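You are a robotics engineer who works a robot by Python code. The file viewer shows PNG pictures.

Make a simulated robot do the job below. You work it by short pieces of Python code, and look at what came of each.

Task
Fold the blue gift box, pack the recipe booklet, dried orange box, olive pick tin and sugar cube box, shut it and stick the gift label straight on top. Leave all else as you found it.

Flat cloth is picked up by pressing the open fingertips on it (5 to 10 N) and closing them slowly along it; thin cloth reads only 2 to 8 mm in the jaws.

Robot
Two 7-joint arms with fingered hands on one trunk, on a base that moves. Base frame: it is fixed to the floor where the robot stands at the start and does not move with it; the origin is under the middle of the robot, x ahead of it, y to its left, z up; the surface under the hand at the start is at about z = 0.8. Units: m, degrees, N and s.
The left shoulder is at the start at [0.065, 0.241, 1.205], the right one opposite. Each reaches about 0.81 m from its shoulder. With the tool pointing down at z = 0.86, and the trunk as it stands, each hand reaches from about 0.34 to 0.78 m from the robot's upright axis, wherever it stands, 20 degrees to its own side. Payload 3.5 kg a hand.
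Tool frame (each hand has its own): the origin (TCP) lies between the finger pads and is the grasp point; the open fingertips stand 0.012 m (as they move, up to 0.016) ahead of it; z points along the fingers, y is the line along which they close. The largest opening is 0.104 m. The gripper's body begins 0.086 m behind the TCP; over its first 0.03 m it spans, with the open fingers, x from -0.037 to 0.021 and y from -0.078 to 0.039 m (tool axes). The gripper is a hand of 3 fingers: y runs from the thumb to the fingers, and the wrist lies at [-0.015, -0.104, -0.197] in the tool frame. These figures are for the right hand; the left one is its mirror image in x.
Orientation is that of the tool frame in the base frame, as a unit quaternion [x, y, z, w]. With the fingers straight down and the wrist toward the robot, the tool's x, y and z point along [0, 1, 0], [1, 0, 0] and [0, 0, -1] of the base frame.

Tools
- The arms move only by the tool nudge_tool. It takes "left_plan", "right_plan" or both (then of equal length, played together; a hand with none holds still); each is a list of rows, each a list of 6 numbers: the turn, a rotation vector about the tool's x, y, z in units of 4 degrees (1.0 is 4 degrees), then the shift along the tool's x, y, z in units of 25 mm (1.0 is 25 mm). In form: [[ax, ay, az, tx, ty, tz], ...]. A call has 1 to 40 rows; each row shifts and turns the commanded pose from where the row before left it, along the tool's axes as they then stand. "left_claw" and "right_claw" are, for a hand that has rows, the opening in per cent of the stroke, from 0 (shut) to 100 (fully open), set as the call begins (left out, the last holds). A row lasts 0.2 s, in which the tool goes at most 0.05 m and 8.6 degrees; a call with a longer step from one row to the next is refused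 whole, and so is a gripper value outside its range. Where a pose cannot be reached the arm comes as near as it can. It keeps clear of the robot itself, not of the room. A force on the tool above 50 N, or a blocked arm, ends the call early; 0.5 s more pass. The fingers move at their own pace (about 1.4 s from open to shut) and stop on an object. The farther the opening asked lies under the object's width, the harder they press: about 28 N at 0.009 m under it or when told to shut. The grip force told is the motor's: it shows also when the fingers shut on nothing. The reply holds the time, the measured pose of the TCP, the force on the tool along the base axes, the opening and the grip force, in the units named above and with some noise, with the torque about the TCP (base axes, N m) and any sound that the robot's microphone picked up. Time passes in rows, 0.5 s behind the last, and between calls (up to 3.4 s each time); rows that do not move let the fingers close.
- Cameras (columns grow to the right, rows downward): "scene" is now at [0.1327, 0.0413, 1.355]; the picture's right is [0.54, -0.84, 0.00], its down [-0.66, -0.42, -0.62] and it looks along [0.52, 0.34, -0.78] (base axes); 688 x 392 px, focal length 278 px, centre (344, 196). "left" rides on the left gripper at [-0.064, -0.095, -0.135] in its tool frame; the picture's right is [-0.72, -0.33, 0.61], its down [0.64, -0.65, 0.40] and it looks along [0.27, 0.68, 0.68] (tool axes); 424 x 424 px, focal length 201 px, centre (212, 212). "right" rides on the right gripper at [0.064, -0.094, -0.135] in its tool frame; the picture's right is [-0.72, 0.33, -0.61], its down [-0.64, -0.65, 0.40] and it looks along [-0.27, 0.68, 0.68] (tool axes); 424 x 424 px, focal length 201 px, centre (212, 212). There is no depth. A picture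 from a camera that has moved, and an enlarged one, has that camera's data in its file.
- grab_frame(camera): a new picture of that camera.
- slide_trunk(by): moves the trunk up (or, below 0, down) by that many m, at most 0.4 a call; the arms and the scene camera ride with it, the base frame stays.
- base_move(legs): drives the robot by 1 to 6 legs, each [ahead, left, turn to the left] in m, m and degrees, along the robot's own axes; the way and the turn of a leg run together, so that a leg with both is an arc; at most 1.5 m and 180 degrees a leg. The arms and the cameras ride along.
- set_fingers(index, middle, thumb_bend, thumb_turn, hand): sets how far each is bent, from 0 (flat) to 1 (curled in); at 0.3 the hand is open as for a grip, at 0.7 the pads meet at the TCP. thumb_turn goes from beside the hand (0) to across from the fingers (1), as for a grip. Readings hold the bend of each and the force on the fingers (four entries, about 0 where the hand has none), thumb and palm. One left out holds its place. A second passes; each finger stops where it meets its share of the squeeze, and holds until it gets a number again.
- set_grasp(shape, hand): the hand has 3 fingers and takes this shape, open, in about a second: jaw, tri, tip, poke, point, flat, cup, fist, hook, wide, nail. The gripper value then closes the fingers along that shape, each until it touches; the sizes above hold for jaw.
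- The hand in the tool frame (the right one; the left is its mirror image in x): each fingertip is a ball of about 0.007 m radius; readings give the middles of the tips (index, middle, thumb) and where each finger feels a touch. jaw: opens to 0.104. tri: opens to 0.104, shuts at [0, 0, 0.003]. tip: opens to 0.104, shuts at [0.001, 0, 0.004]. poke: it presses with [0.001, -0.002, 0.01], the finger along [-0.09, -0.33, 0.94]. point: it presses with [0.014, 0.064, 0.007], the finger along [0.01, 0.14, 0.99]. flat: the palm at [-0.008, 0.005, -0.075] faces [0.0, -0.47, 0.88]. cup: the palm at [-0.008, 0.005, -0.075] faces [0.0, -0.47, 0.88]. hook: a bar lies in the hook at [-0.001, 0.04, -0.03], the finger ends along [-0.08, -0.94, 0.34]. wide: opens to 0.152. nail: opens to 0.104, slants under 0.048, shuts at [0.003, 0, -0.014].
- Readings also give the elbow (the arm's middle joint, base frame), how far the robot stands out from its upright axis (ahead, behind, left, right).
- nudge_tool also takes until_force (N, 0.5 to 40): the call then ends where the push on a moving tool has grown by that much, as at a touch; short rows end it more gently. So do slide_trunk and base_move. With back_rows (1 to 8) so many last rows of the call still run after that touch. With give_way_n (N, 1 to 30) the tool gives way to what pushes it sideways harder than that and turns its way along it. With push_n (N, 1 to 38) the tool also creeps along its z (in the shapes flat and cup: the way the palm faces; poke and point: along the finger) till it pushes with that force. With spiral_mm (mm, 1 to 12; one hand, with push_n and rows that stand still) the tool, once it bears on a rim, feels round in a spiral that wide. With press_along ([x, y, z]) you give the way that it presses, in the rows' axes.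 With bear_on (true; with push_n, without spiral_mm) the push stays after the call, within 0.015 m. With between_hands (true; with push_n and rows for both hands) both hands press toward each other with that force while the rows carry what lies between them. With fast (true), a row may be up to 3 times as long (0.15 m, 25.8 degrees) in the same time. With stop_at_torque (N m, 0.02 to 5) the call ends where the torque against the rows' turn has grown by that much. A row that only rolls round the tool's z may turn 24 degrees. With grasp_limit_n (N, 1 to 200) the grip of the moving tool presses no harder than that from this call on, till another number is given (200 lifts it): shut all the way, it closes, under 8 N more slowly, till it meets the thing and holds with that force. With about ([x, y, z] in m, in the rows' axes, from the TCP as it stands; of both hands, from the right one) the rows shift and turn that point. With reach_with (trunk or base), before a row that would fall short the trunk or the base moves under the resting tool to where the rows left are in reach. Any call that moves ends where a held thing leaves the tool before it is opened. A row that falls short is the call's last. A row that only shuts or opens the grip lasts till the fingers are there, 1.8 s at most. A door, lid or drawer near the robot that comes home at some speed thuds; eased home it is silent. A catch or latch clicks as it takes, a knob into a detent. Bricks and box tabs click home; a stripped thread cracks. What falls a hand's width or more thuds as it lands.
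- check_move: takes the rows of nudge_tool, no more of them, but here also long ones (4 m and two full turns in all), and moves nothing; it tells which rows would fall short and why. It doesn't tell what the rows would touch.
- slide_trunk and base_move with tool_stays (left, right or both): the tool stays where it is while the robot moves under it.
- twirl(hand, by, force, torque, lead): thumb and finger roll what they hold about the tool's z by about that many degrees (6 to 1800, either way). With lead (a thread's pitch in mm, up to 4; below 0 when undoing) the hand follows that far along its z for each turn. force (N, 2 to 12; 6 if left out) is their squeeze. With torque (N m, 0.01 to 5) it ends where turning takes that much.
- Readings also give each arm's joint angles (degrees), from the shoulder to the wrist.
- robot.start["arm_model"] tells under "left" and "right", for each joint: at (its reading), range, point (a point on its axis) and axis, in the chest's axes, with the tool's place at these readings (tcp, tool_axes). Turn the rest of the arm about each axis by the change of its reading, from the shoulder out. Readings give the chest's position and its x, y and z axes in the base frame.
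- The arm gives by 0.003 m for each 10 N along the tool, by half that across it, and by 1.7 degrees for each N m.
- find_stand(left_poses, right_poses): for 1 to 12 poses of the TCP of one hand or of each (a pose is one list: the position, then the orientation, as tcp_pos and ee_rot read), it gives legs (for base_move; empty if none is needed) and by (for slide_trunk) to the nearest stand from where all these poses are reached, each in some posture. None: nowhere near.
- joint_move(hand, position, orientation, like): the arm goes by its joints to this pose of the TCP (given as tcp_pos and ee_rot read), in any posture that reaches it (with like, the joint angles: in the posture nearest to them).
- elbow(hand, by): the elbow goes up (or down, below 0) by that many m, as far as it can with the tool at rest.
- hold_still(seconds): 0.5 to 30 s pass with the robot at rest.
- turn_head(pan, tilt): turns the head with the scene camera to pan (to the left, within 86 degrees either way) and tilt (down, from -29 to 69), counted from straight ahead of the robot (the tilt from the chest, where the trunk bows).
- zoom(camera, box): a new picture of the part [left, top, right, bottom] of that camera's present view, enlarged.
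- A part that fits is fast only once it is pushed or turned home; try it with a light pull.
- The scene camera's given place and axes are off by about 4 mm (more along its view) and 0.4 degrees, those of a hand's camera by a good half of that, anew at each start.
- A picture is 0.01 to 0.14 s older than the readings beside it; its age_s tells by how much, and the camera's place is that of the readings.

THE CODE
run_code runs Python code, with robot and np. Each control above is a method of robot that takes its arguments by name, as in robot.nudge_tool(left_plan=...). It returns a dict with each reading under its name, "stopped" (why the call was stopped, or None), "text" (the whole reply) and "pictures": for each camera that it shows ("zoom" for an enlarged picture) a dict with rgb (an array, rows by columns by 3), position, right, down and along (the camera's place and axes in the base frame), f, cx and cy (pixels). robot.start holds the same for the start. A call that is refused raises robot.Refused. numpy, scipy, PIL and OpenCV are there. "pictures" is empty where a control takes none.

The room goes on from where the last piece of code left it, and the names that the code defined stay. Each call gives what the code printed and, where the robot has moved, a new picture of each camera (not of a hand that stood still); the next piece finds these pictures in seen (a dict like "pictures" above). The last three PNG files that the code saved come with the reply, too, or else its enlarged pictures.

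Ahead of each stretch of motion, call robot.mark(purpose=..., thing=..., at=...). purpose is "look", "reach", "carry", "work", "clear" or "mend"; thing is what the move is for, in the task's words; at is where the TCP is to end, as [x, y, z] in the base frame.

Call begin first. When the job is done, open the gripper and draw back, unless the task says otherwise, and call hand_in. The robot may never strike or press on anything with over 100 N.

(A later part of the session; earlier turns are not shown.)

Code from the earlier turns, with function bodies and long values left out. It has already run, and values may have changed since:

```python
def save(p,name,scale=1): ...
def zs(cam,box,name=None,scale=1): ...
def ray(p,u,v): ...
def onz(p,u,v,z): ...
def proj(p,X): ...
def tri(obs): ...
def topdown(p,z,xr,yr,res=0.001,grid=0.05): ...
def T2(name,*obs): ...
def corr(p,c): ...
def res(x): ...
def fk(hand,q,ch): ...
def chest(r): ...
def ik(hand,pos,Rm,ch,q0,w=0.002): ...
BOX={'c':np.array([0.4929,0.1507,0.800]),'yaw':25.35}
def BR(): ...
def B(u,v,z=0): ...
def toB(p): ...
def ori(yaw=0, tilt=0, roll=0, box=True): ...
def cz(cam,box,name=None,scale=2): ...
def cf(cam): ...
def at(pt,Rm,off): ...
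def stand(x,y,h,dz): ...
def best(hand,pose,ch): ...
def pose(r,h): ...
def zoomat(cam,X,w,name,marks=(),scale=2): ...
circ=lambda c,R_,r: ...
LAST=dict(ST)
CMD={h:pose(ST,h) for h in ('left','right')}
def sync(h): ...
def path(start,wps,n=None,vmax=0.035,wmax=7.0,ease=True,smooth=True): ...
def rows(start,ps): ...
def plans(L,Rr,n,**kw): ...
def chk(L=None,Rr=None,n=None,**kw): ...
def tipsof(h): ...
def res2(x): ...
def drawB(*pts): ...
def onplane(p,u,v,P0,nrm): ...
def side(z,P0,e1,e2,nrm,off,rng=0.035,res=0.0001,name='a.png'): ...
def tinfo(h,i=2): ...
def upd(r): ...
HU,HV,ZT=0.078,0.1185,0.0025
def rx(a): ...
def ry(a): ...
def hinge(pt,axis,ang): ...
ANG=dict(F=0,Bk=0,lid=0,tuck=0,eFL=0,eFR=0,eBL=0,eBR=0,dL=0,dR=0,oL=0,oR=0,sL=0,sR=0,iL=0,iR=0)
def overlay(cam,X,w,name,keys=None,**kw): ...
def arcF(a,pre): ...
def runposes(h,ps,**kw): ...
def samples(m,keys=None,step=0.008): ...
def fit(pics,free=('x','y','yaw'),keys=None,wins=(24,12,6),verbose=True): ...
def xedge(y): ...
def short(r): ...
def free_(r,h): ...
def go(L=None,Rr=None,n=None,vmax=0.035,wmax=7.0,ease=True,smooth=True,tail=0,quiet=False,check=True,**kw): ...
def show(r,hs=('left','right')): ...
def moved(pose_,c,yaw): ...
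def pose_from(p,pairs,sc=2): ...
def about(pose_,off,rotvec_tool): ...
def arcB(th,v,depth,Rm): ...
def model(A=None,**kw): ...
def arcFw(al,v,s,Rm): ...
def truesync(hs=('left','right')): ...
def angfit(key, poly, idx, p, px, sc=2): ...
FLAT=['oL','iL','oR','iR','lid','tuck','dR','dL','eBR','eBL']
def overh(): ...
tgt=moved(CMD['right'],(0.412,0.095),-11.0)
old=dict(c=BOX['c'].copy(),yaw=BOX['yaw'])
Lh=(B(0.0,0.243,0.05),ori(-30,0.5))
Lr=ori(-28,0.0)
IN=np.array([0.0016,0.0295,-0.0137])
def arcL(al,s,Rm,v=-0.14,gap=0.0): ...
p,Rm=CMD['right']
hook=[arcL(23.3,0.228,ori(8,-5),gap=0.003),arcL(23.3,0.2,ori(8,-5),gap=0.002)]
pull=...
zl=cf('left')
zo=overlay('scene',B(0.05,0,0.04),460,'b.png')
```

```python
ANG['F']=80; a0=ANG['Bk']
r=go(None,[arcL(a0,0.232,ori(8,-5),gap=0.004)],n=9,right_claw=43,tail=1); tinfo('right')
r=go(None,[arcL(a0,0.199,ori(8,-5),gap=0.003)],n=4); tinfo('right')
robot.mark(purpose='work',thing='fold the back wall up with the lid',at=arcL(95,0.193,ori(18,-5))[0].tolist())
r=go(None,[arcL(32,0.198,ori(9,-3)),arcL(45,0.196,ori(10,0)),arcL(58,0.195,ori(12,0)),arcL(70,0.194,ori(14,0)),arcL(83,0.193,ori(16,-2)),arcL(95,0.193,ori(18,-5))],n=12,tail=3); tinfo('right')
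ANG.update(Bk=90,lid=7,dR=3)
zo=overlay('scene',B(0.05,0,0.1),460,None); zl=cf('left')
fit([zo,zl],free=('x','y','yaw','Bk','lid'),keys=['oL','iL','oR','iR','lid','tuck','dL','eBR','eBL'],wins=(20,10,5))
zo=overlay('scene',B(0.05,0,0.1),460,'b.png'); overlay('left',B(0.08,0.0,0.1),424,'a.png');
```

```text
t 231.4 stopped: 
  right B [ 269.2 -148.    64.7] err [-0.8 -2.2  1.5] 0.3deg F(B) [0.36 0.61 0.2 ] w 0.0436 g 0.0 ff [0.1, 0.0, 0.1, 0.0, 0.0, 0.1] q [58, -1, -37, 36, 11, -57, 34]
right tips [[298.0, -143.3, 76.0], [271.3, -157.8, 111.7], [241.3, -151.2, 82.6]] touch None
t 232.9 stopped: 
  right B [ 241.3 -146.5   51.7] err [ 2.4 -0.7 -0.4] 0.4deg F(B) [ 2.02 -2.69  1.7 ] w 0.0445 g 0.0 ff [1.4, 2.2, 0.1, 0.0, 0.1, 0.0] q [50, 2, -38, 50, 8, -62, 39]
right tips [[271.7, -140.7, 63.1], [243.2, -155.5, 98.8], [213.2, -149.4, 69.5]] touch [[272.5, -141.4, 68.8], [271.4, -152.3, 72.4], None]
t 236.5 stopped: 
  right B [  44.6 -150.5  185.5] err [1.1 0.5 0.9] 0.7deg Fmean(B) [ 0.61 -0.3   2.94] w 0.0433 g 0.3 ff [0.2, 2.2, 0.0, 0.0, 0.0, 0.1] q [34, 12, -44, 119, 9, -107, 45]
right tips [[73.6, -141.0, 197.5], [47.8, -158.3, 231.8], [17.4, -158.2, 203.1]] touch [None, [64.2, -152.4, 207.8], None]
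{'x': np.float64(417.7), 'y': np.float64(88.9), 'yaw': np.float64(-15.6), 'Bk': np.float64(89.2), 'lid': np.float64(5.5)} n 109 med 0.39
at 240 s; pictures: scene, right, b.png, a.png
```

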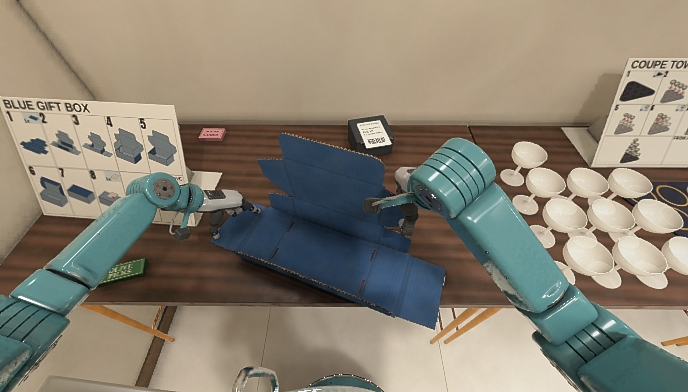

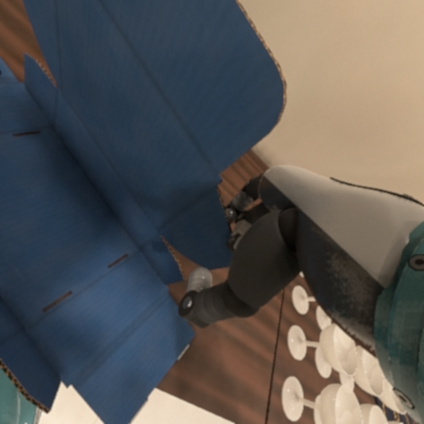

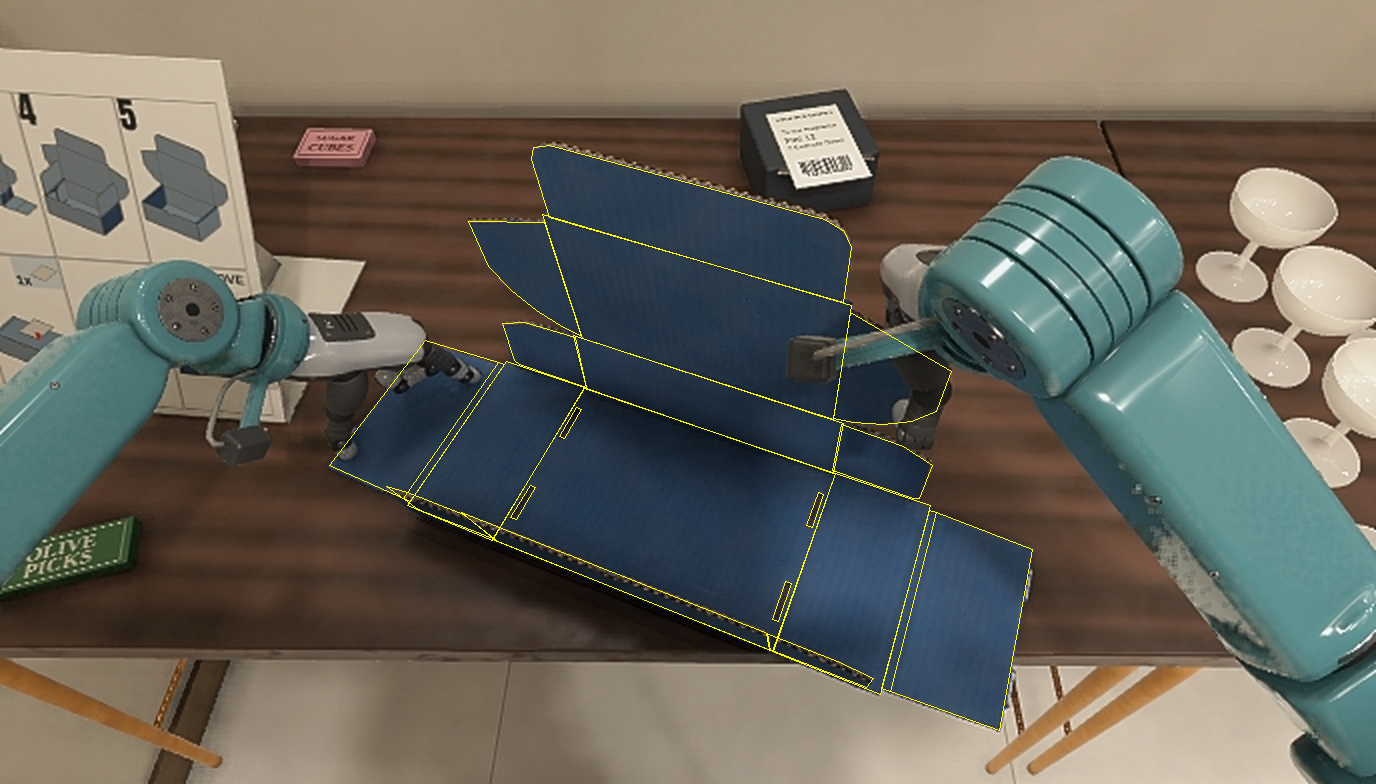

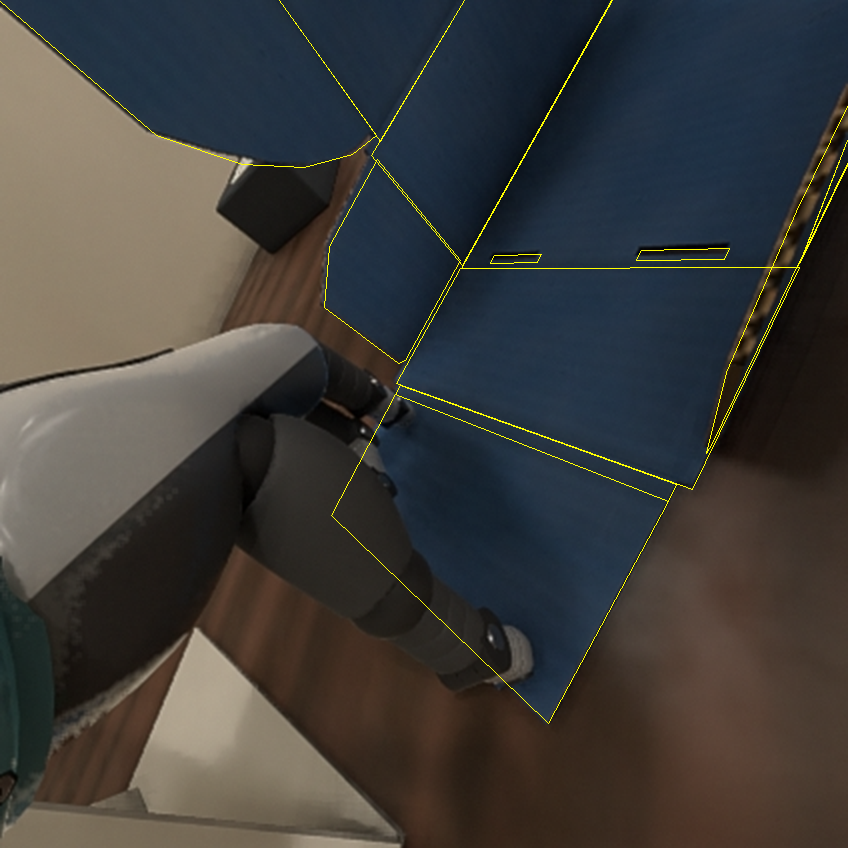

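```python
robot.mark(purpose='work',thing='overbend the back wall',at=arcL(140,0.195,ori(25,-15))[0].tolist())
r=go(None,[arcL(108,0.195,ori(20,-8)),arcL(120,0.195,ori(22,-12)),arcL(133,0.195,ori(24,-14))],n=8,tail=3); tinfo('right')
ANG.update(Bk=128,lid=6)
zo=overlay('scene',B(0.0,0,0.1),460,None); zl=cf('left')
fit([zo,zl],free=('x','y','yaw','Bk','lid'),keys=['oL','iL','oR','iR','lid','tuck','dL','eBR','eBL'],wins=(14,8,5))
zo=overlay('scene',B(0.0,0,0.1),460,'b.png'); overlay('left',B(0.08,0.0,0.1),424,'a.png');
```

```text
t 242.1 stopped: 
  right B [ -74.1 -150.8  145.3] err [ 1.1  3.7 -0.5] 0.4deg Fmean(B) [ 0.85 -0.5   0.58] w 0.0437 g 0.0 ff [0.9, 0.1, 0.0, 0.1, 0.0, 0.1] q [30, 15, -59, 129, 13, -114, 58]
right tips [[-45.0, -137.6, 152.3], [-62.8, -155.8, 191.5], [-97.4, -160.1, 167.2]] touch [[-51.5, -135.0, 146.4], None, None]
{'x': np.float64(416.6), 'y': np.float64(88.3), 'yaw': np.float64(-15.5), 'Bk': np.float64(129.2), 'lid': np.float64(5.6)} n 113 med 0.41
at 245 s; pictures: scene, right, b.png, a.png
```

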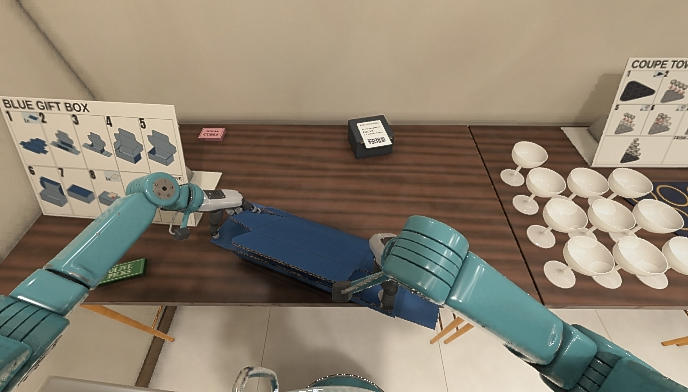

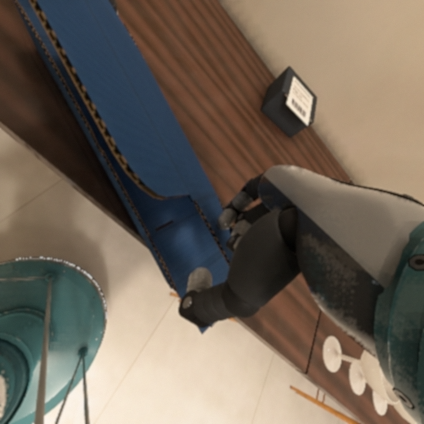

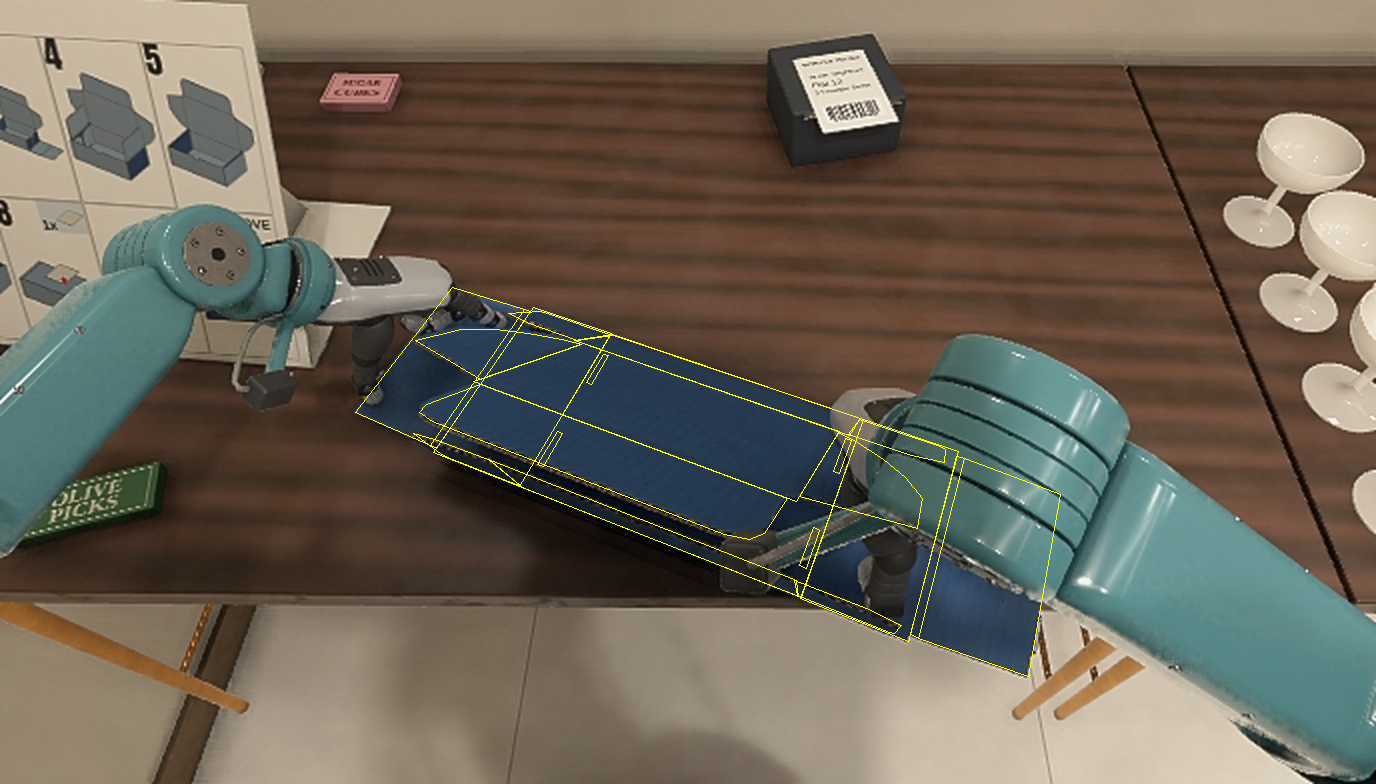

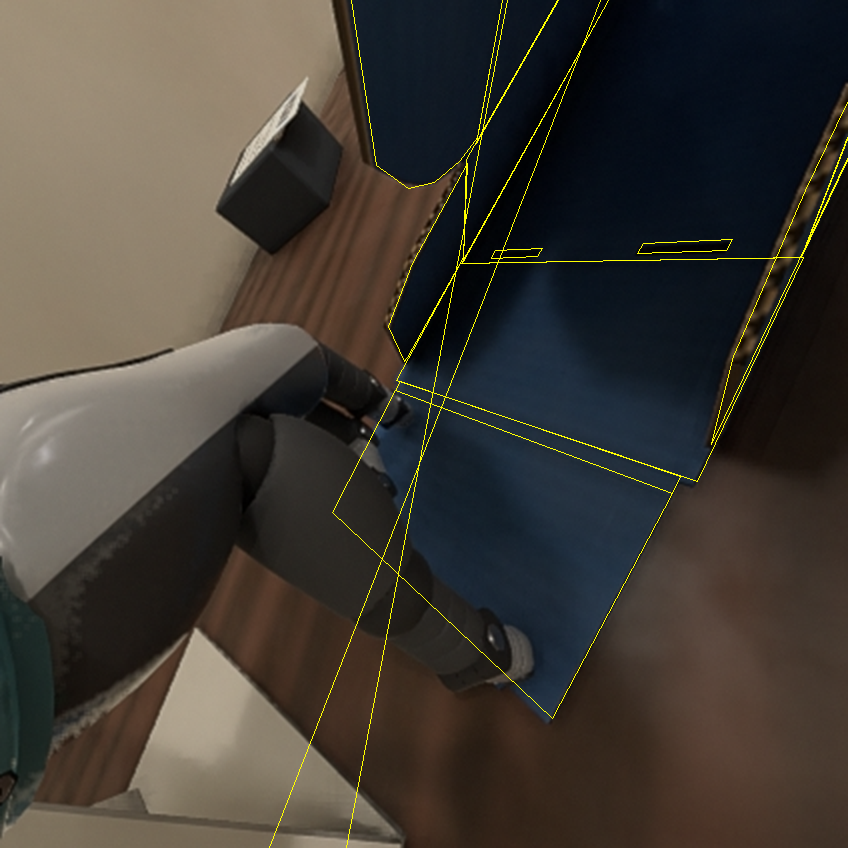

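```python
r=go(None,[arcL(143,0.196,ori(25,-10))],n=4,tail=3); tinfo('right')
robot.mark(purpose='clear',thing='lid of the blue gift box',at=B(0.12,-0.23,0.12).tolist())
r=go(None,[arcL(125,0.196,ori(23,-8)),arcL(105,0.197,ori(22,-4)),arcL(88,0.197,ori(24,0)),arcL(72,0.197,ori(30,0),v=-0.15),at(B(0.155,-0.205,0.17),ori(50,5),IN),at(B(0.135,-0.215,0.11),ori(72,10),IN)],n=15)
r=upd(robot.set_grasp(shape='point',hand='right')); print(r['right_fingertips'],r['right_bend'])
ANG.update(Bk=77,lid=0,dR=0)
zo=overlay('scene',B(0.05,0,0.1),460,None); zl=cf('left')
fit([zo,zl],free=('x','y','yaw','Bk','lid'),keys=['oL','iL','oR','iR','lid','tuck','dL','dR','eBR','eBL'],wins=(20,10,5))
zo=overlay('scene',B(0.05,0,0.1),460,'b.png');
```

```text
t 249.0 stopped: 
  right B [ -98.  -151.9  120.7] err [1.3 2.8 0.6] 0.5deg Fmean(B) [ 1.28 -0.03  1.02] w 0.0442 g 0.1 ff [1.2, 0.1, 0.1, 0.0, 0.1, 0.0] q [26, 17, -66, 131, 4, -109, 61]
right tips [[-69.6, -138.5, 129.9], [-89.5, -158.0, 167.4], [-122.5, -162.2, 140.8]] touch [[-75.7, -136.0, 123.4], None, None]
t 252.7 stopped: 
  right B [ 129.6 -240.1   88.8] err [ 1.4  0.8 -2.6] 0.5deg F(B) [ 0.47 -0.18  0.4 ] w 0.0439 g 0.1 ff [0.0, 0.0, 0.1, 0.1, 0.1, 0.0] q [33, 45, -46, 96, 74, -44, -31]
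[[0.0148, 0.0668, -0.0018], [-0.0098, -0.0081, -0.0515], [0.0188, 0.0331, -0.0272]] [0.26, 0.96, 0.99, 0.59]
{'x': np.float64(417.1), 'y': np.float64(89.2), 'yaw': np.float64(-15.5), 'Bk': np.float64(70.8), 'lid': np.float64(-1.4)} n 172 med 0.43
at 257 s; pictures: scene, right, b.png
```

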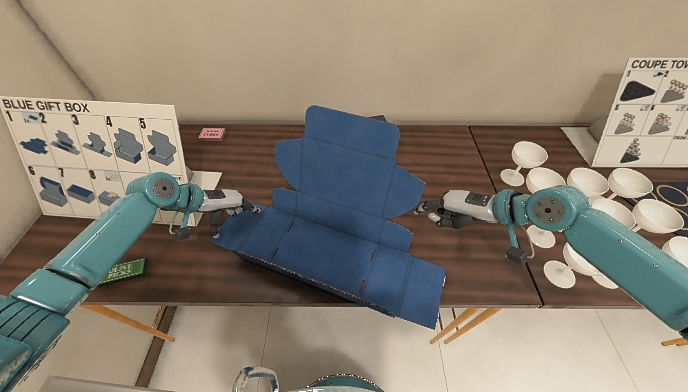

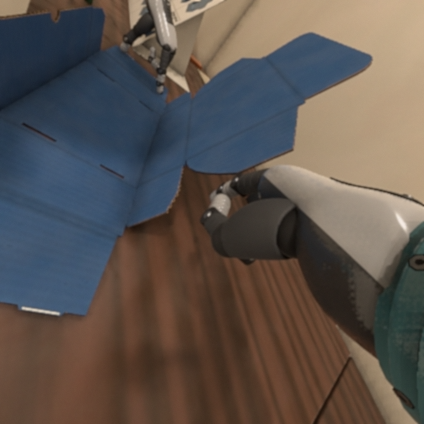

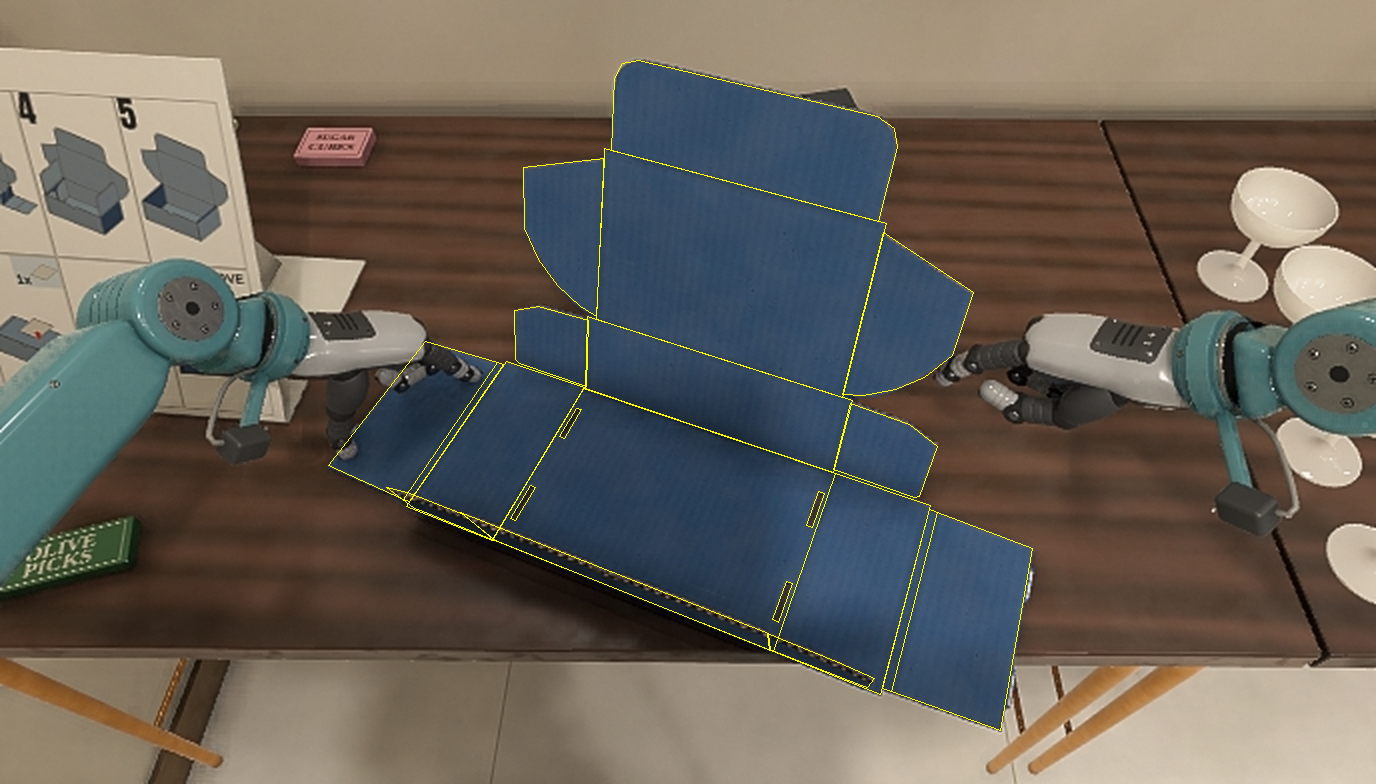

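```python
def frames(**kw):
    A=dict(ANG); A.update(kw); T={}
    T['F']=hinge((-HU,0,ZT),(0,1,0),A['F']); T['Bk']=hinge((HU,0,ZT),(0,-1,0),A['Bk'])
    T['lid']=T['Bk']@hinge((.156,0,ZT),(0,-1,0),A['lid']); T['tuck']=T['lid']@hinge((.3085,0,ZT),(0,-1,0),A['tuck'])
    for s,S in((1,'L'),(-1,'R')):
        T['eF'+S]=T['F']@hinge((0,s*.1155,ZT),(s,0,0),A['eF'+S]); T['eB'+S]=T['Bk']@hinge((0,s*.1155,ZT),(s,0,0),A['eB'+S])
        T['d'+S]=T['lid']@hinge((0,s*.1083,ZT),(s,0,0),A['d'+S]); T['o'+S]=hinge((0,s*HV,ZT),(s,0,0),A['o'+S])
        T['s'+S]=T['o'+S]@hinge((0,s*.1993,ZT),(s,0,0),A['s'+S]); T['i'+S]=T['s'+S]@hinge((0,s*.2055,ZT),(s,0,0),A['i'+S])
    return T
def pp(panel,u,v,off,**kw):
    """point of a panel, given in flat coordinates, off = distance from the inner face toward the outside"""
    return B(*(frames(**kw)[panel]@np.array([u,v,ZT-off,1]))[:3])
def armpath(h,ps,every=2):
    q=np.array(LAST[h+'_joint angles']); ch=chest(LAST); out=[]
    for p,Rm in ps[::-1][::every][::-1]:
        q,ep,er,pts=ik(h,p,Rm,ch,q,w=0.02); out.append((q,pts[3],pts[5],ep))
    return out
def report(h,wps,n=None):
    for q,el,wr,ep in armpath(h,path(CMD[h],wps,n),3): print(np.round(q).astype(int),'elbow',np.round(el,2),'wrist',np.round(wr,2),'%.0f'%(ep*1000))
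PI=np.array([0.0148,0.0668,-0.0018])
def earpt(E,S,e,wall,d=0.057,h=0.048,gap=0.0):
    sg=1 if E=='B' else -1; s=1 if S=='L' else -1
    return pp('e'+E+S,sg*(HU+h),s*(0.1155+d),0.010+gap,**{'e'+E+S:e,('Bk' if E=='B' else 'F'):wall})
eb=[at(earpt('B','R',0,71,gap=0.008),ori(80,12),PI)]+[at(earpt('B','R',e,w),ori(y,t),PI) for e,w,y,t in((0,80,80,12),(25,82,78,11),(50,80,76,8),(75,77,72,5),(100,74,66,2),(120,70,60,0),(137,68,56,0))]
for p,Rm in eb: print(np.round(toB(p+Rm@PI)*1000))
print('elbow now',LAST['right_elbow']); report('right',eb); chk(None,eb);
```

```text
[ 111. -173.   42.]
[  96. -173.   48.]
[  70. -171.   52.]
[  50. -160.   56.]
[  38. -140.   61.]
[  36. -115.   65.]
[ 43. -96.  66.]
[ 53. -81.  64.]
elbow now [0.1742, -0.4402, 1.095]
[ 32  43 -47  91  77 -43 -38] elbow [ 0.17 -0.43  1.09] wrist [ 0.42 -0.3   1.04] 0
[ 27  44 -48  93  81 -40 -47] elbow [ 0.15 -0.44  1.08] wrist [ 0.39 -0.3   1.01] 0
[ 18  35 -42 112  41 -57  -8] elbow [ 0.13 -0.4   1.04] wrist [ 0.33 -0.21  1.05] 0
[ 20  22 -43 110  22 -68   8] elbow [ 0.14 -0.33  1.01] wrist [ 0.34 -0.14  1.06] 0
every row is in reach
right fingertips at the last pose, as now bent (base frame): [[0.444, -0.005, 0.864], [0.407, -0.069, 0.923], [0.417, -0.023, 0.891]]
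at 259 s; pictures: scene
```

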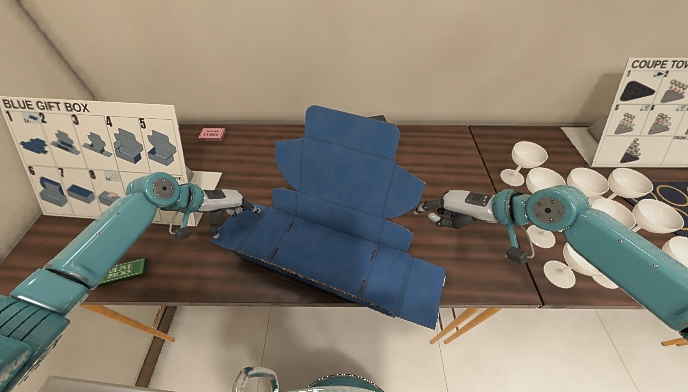

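```python
print(ANG, BOX)
for p in eb: print(np.round(toB(p[0]),4))
p=cf('scene')
from PIL import Image
Image.fromarray(p['rgb']).resize((1376,784),Image.LANCZOS).save('s.png')
```

```text
{'F': 80, 'Bk': np.float64(70.8259365895564), 'lid': np.float64(-1.4019804073017694), 'tuck': 0, 'eFL': 0, 'eFR': 0, 'eBL': 0, 'eBR': 0, 'dL': 0, 'dR': 0, 'oL': 0, 'oR': 0, 'sL': 0, 'sR': 0, 'iL': 0, 'iR': 0, 'V': 0} {'c': array([0.41706709, 0.0891994 , 0.8       ]), 'yaw': np.float64(-15.457031946930497)}
[ 0.1139 -0.239   0.0264]
[ 0.0995 -0.239   0.0324]
[ 0.0707 -0.2383  0.0376]
[ 0.0481 -0.2273  0.0452]
[ 0.0312 -0.2076  0.0535]
[ 0.022  -0.1824  0.0605]
[ 0.0227 -0.1609  0.0644]
[ 0.0281 -0.1443  0.0625]
at 261 s; pictures: s.png
```

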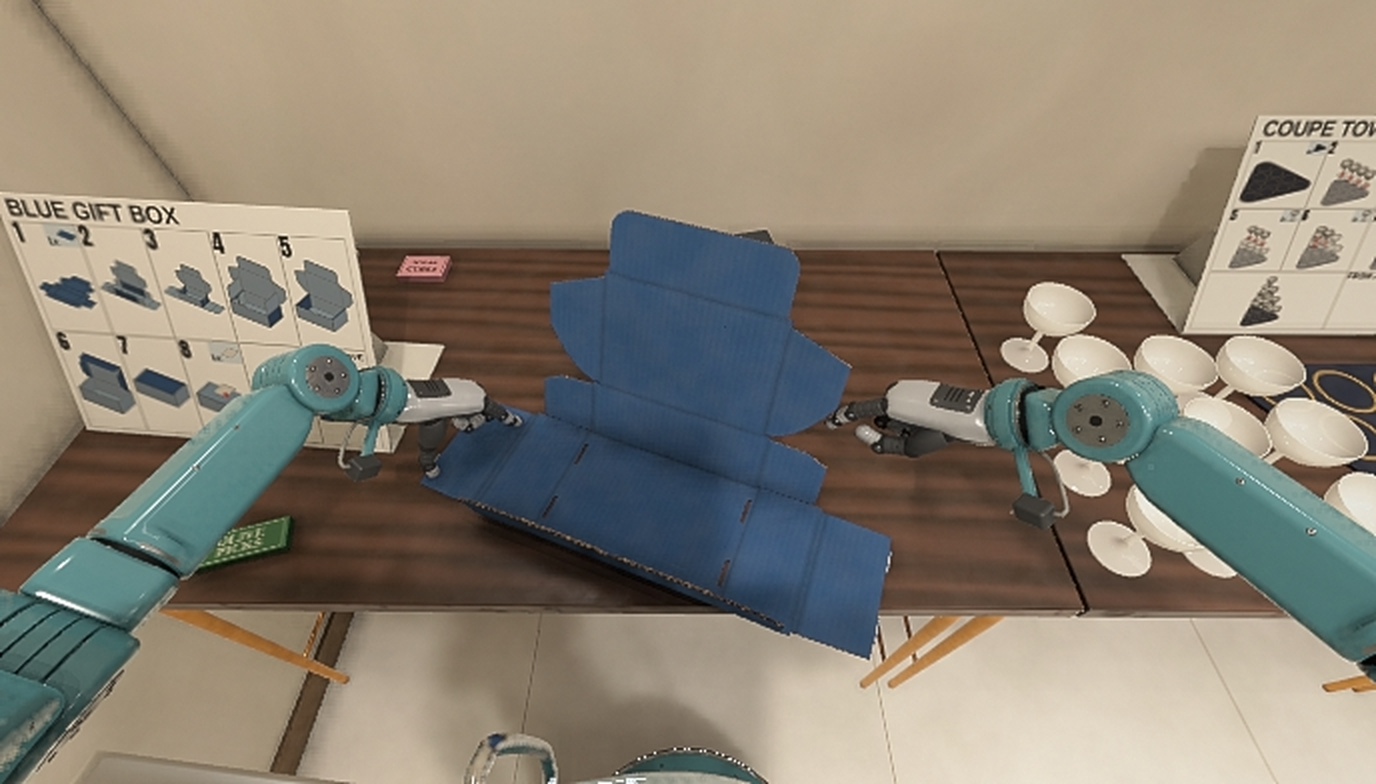

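```python
robot.mark(purpose='work',thing='blue gift box: right back ear',at=[float(x) for x in eb[-1][0]])
r=go(None,eb,vmax=0.02,wmax=5)
tinfo('right')
z=overlay('scene',B(0.03,-0.1,0.04),220,'a.png',keys=['base','Bk','eBR','F','eFR','oR'],eBR=137)
p=cf('right'); Image.fromarray(p['rgb']).resize((848,848),Image.LANCZOS).save('r.png')
```

```text
t 264.7 stopped: 
  right B [  26.8 -144.    65.1] err [-1.3  0.3  2.6] 0.4deg F(B) [ 0.58 -0.98  0.  ] w 0.0001 g 0.0 ff [0.7, 0.0, 0.1, 0.0, 0.0, 0.0] q [24, 25, -49, 110, 24, -66, 13]
right tips [[51.2, -82.0, 65.6], [31.2, -155.3, 123.0], [29.2, -108.2, 92.0]] touch [[57.5, -78.1, 61.7], None, None]
at 266 s; pictures: scene, right, a.png, r.png
```

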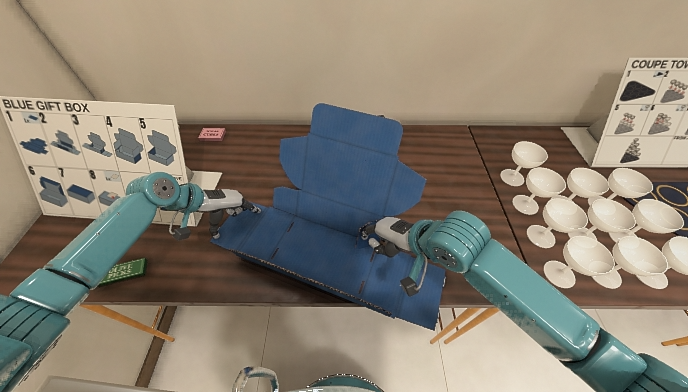

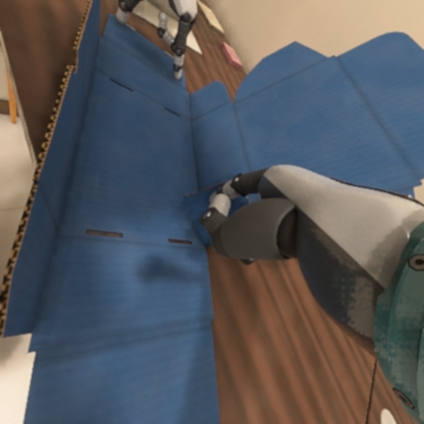

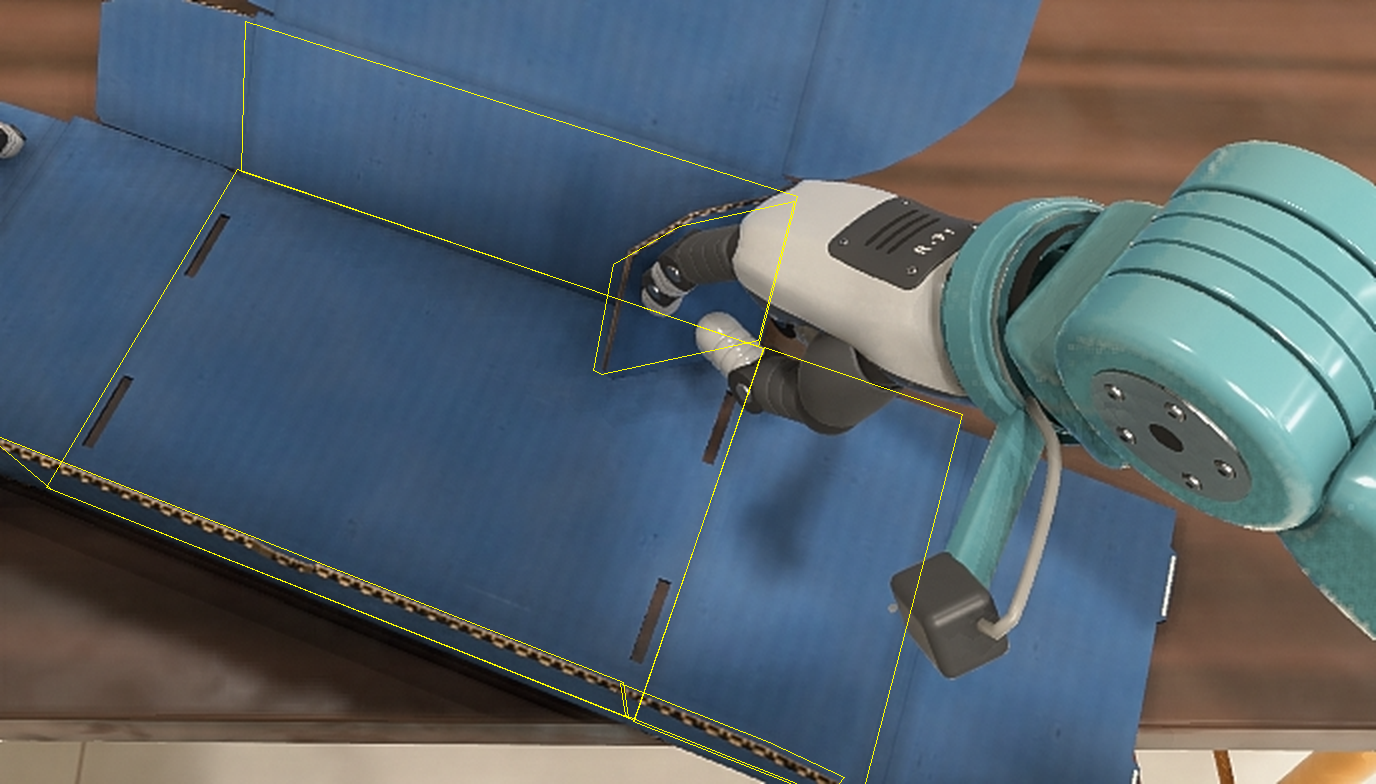

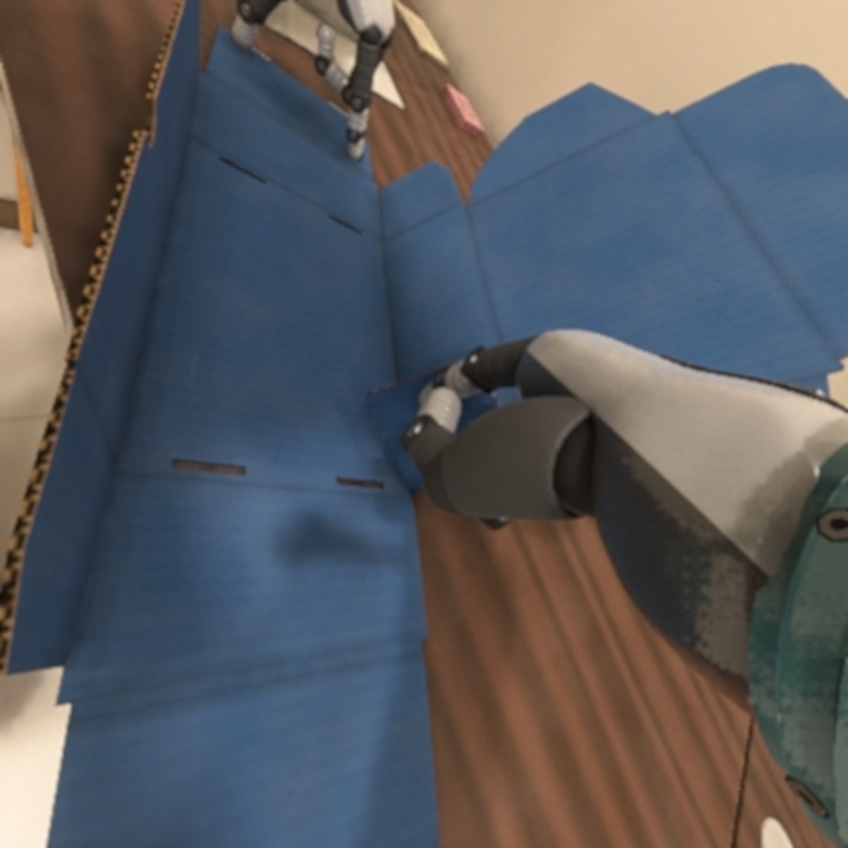

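```python
PI=np.array([0.0148,0.0668,-0.0018])
def efpath(y0,y1,t0,t1):
    w=[at(B(0.018,-0.105,0.07),ori(58,-2),PI),at(B(-0.03,-0.165,0.085),ori(y0,t0*0.6),PI),at(B(-0.088,-0.203,0.08),ori(y0,t0),PI),at(B(-0.112,-0.184,0.052),ori(y0,t0),PI)]
    for e in (0,25,50,75,100,120,137):
        f=e/137
        w.append(at(earpt('F','R',e,80,h=0.047),ori(y0+(y1-y0)*f,t0+(t1-t0)*f),PI))
    return w
for a in [(60,60,-12,-12),(70,85,-10,-5),(75,95,-5,0)]:
    w=efpath(*a); print(a); chk(None,w)
w=efpath(70,85,-10,-5)
for p_ in w: print(np.round(toB(p_[0]+p_[1]@PI),3))
report('right',w)
```

```text
(60, 60, -12, -12)
every row is in reach
right fingertips at the last pose, as now bent (base frame): [[0.354, 0.019, 0.858], [0.33, -0.037, 0.93], [0.332, 0.004, 0.891]]
(70, 85, -10, -5)
every row is in reach
right fingertips at the last pose, as now bent (base frame): [[0.355, 0.019, 0.858], [0.355, -0.05, 0.921], [0.341, -0.007, 0.887]]
(75, 95, -5, 0)
every row is in reach
right fingertips at the last pose, as now bent (base frame): [[0.356, 0.019, 0.857], [0.367, -0.054, 0.915], [0.346, -0.012, 0.884]]
[ 0.018 -0.105  0.07 ]
[-0.03  -0.165  0.085]
[-0.088 -0.203  0.08 ]
[-0.112 -0.184  0.052]
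[-0.096 -0.172  0.047]
[-0.071 -0.171  0.051]
[-0.049 -0.16   0.055]
[-0.034 -0.14   0.058]
[-0.029 -0.115  0.059]
[-0.033 -0.096  0.058]
[-0.041 -0.081  0.057]
[ 21  30 -49 118  24 -70  15] elbow [ 0.14 -0.37  1.03] wrist [ 0.31 -0.15  1.07] 0
[ 19  46 -49 131  37 -71   8] elbow [ 0.12 -0.44  1.07] wrist [ 0.27 -0.21  1.1 ] 0
[ 10  45 -55 136  24 -73  13] elbow [ 0.09 -0.44  1.06] wrist [ 0.21 -0.19  1.07] 0
[ 24  40 -53 121  40 -69  -2] elbow [ 0.14 -0.42  1.06] wrist [ 0.3  -0.18  1.07] 0
[ 30  29 -58 111  43 -68  -9] elbow [ 0.18 -0.37  1.04] wrist [ 0.33 -0.13  1.07] 0
at 268 s; pictures: scene, right
```

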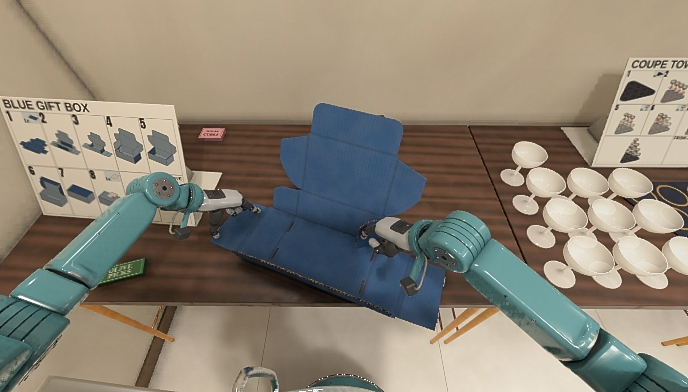

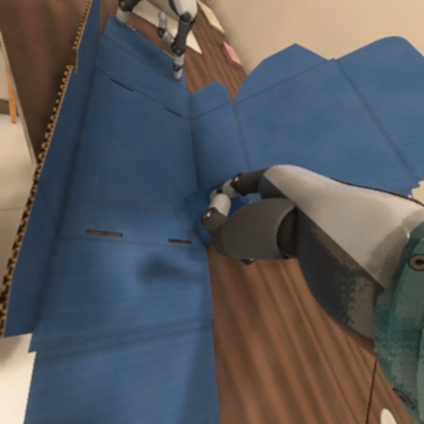

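```python
def efpath(y0,y1,t0,t1):
    w=[at(B(0.018,-0.108,0.072),ori(58,-2),PI),at(B(-0.03,-0.168,0.085),ori(y0,t0*0.6),PI),at(B(-0.092,-0.207,0.08),ori(y0,t0),PI),at(B(-0.114,-0.185,0.05),ori(y0,t0),PI)]
    for e in (0,25,50,75,100,120,137):
        f=e/137
        w.append(at(earpt('F','R',e,82,h=0.043),ori(y0+(y1-y0)*f,t0+(t1-t0)*f),PI))
    return w
w=efpath(70,85,-10,-5)
robot.mark(purpose='work',thing='blue gift box: right front ear',at=[float(x) for x in w[-1][0]])
r=go(None,w,vmax=0.022,wmax=5)
tinfo('right')
z=overlay('scene',B(0.0,-0.1,0.04),220,'a.png',keys=['base','Bk','eBR','F','eFR','oR'],eBR=77,eFR=137)
p=cf('right'); Image.fromarray(p['rgb']).resize((848,848),Image.LANCZOS).save('r.png')
```

```text
t 273.6 stopped: 
  right B [ -30.5 -147.6   57.3] err [-1.2  0.8  1.8] 0.3deg F(B) [ 0.74 -0.42  0.3 ] w 0.0001 g 0.0 ff [0.7, 0.0, 0.0, 0.0, 0.0, 0.0] q [30, 28, -57, 110, 43, -68, -10]
right tips [[-37.5, -82.2, 52.5], [-20.8, -150.2, 115.6], [-45.4, -112.7, 81.3]] touch [[-41.8, -76.8, 45.6], None, None]
at 275 s; pictures: scene, right, a.png, r.png
```

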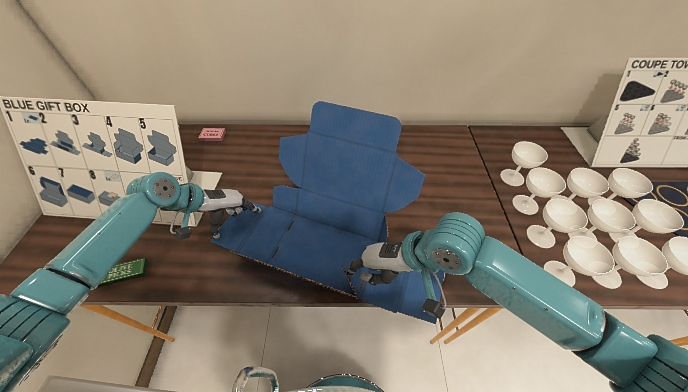

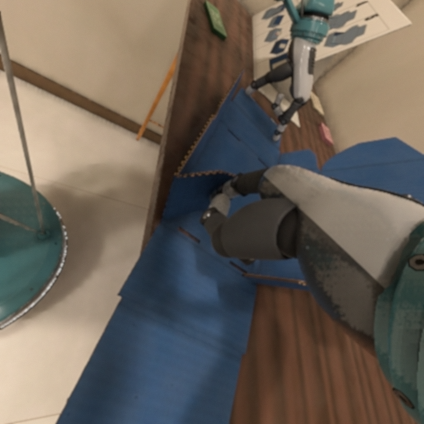

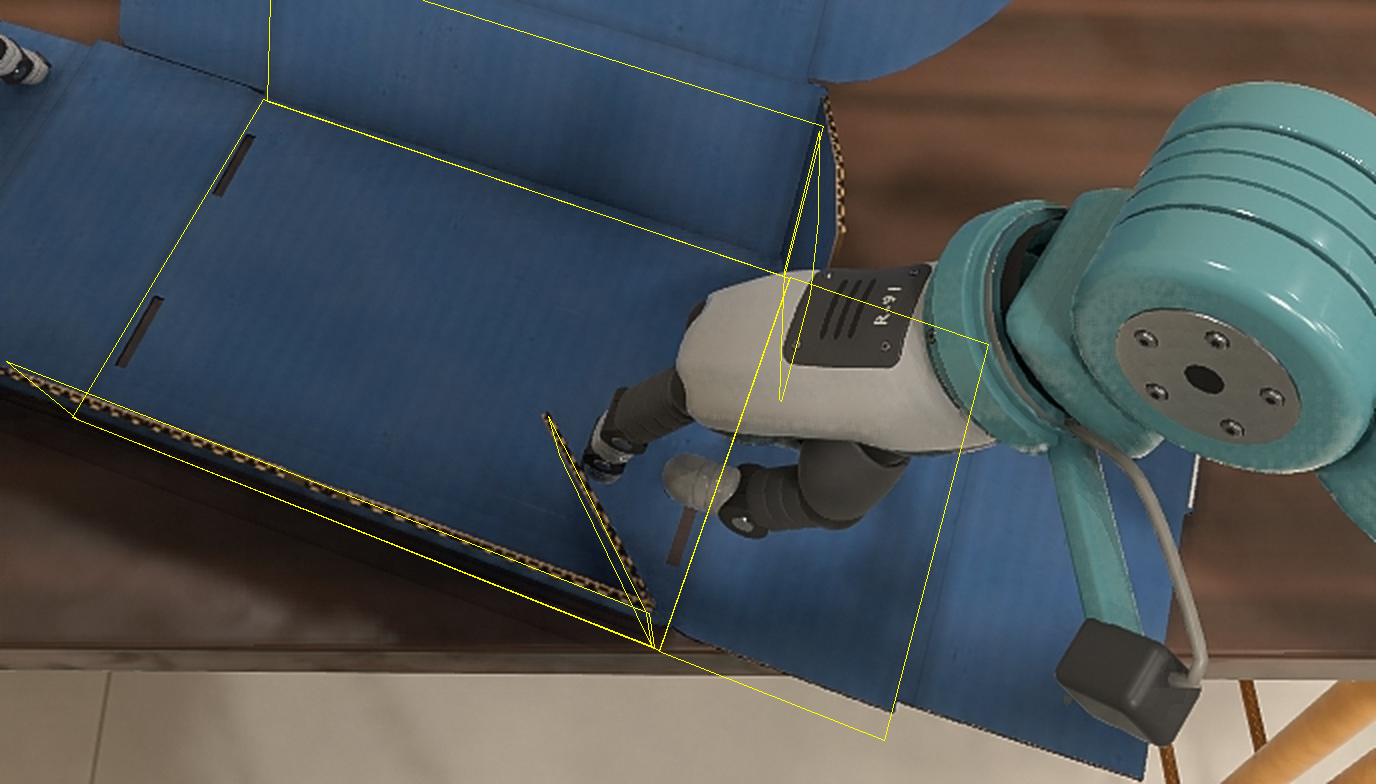

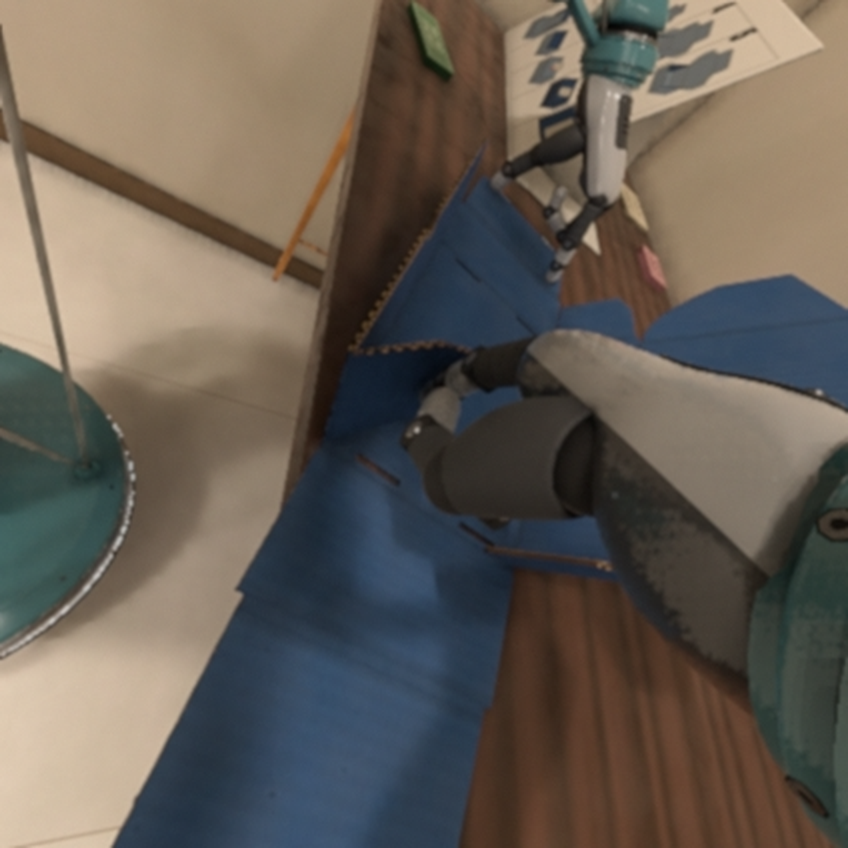

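```python
zs=zoomat('scene',B(0.03,0.0,0.03),300,'a.png')
```

```text
at 277 s; pictures: a.png
```

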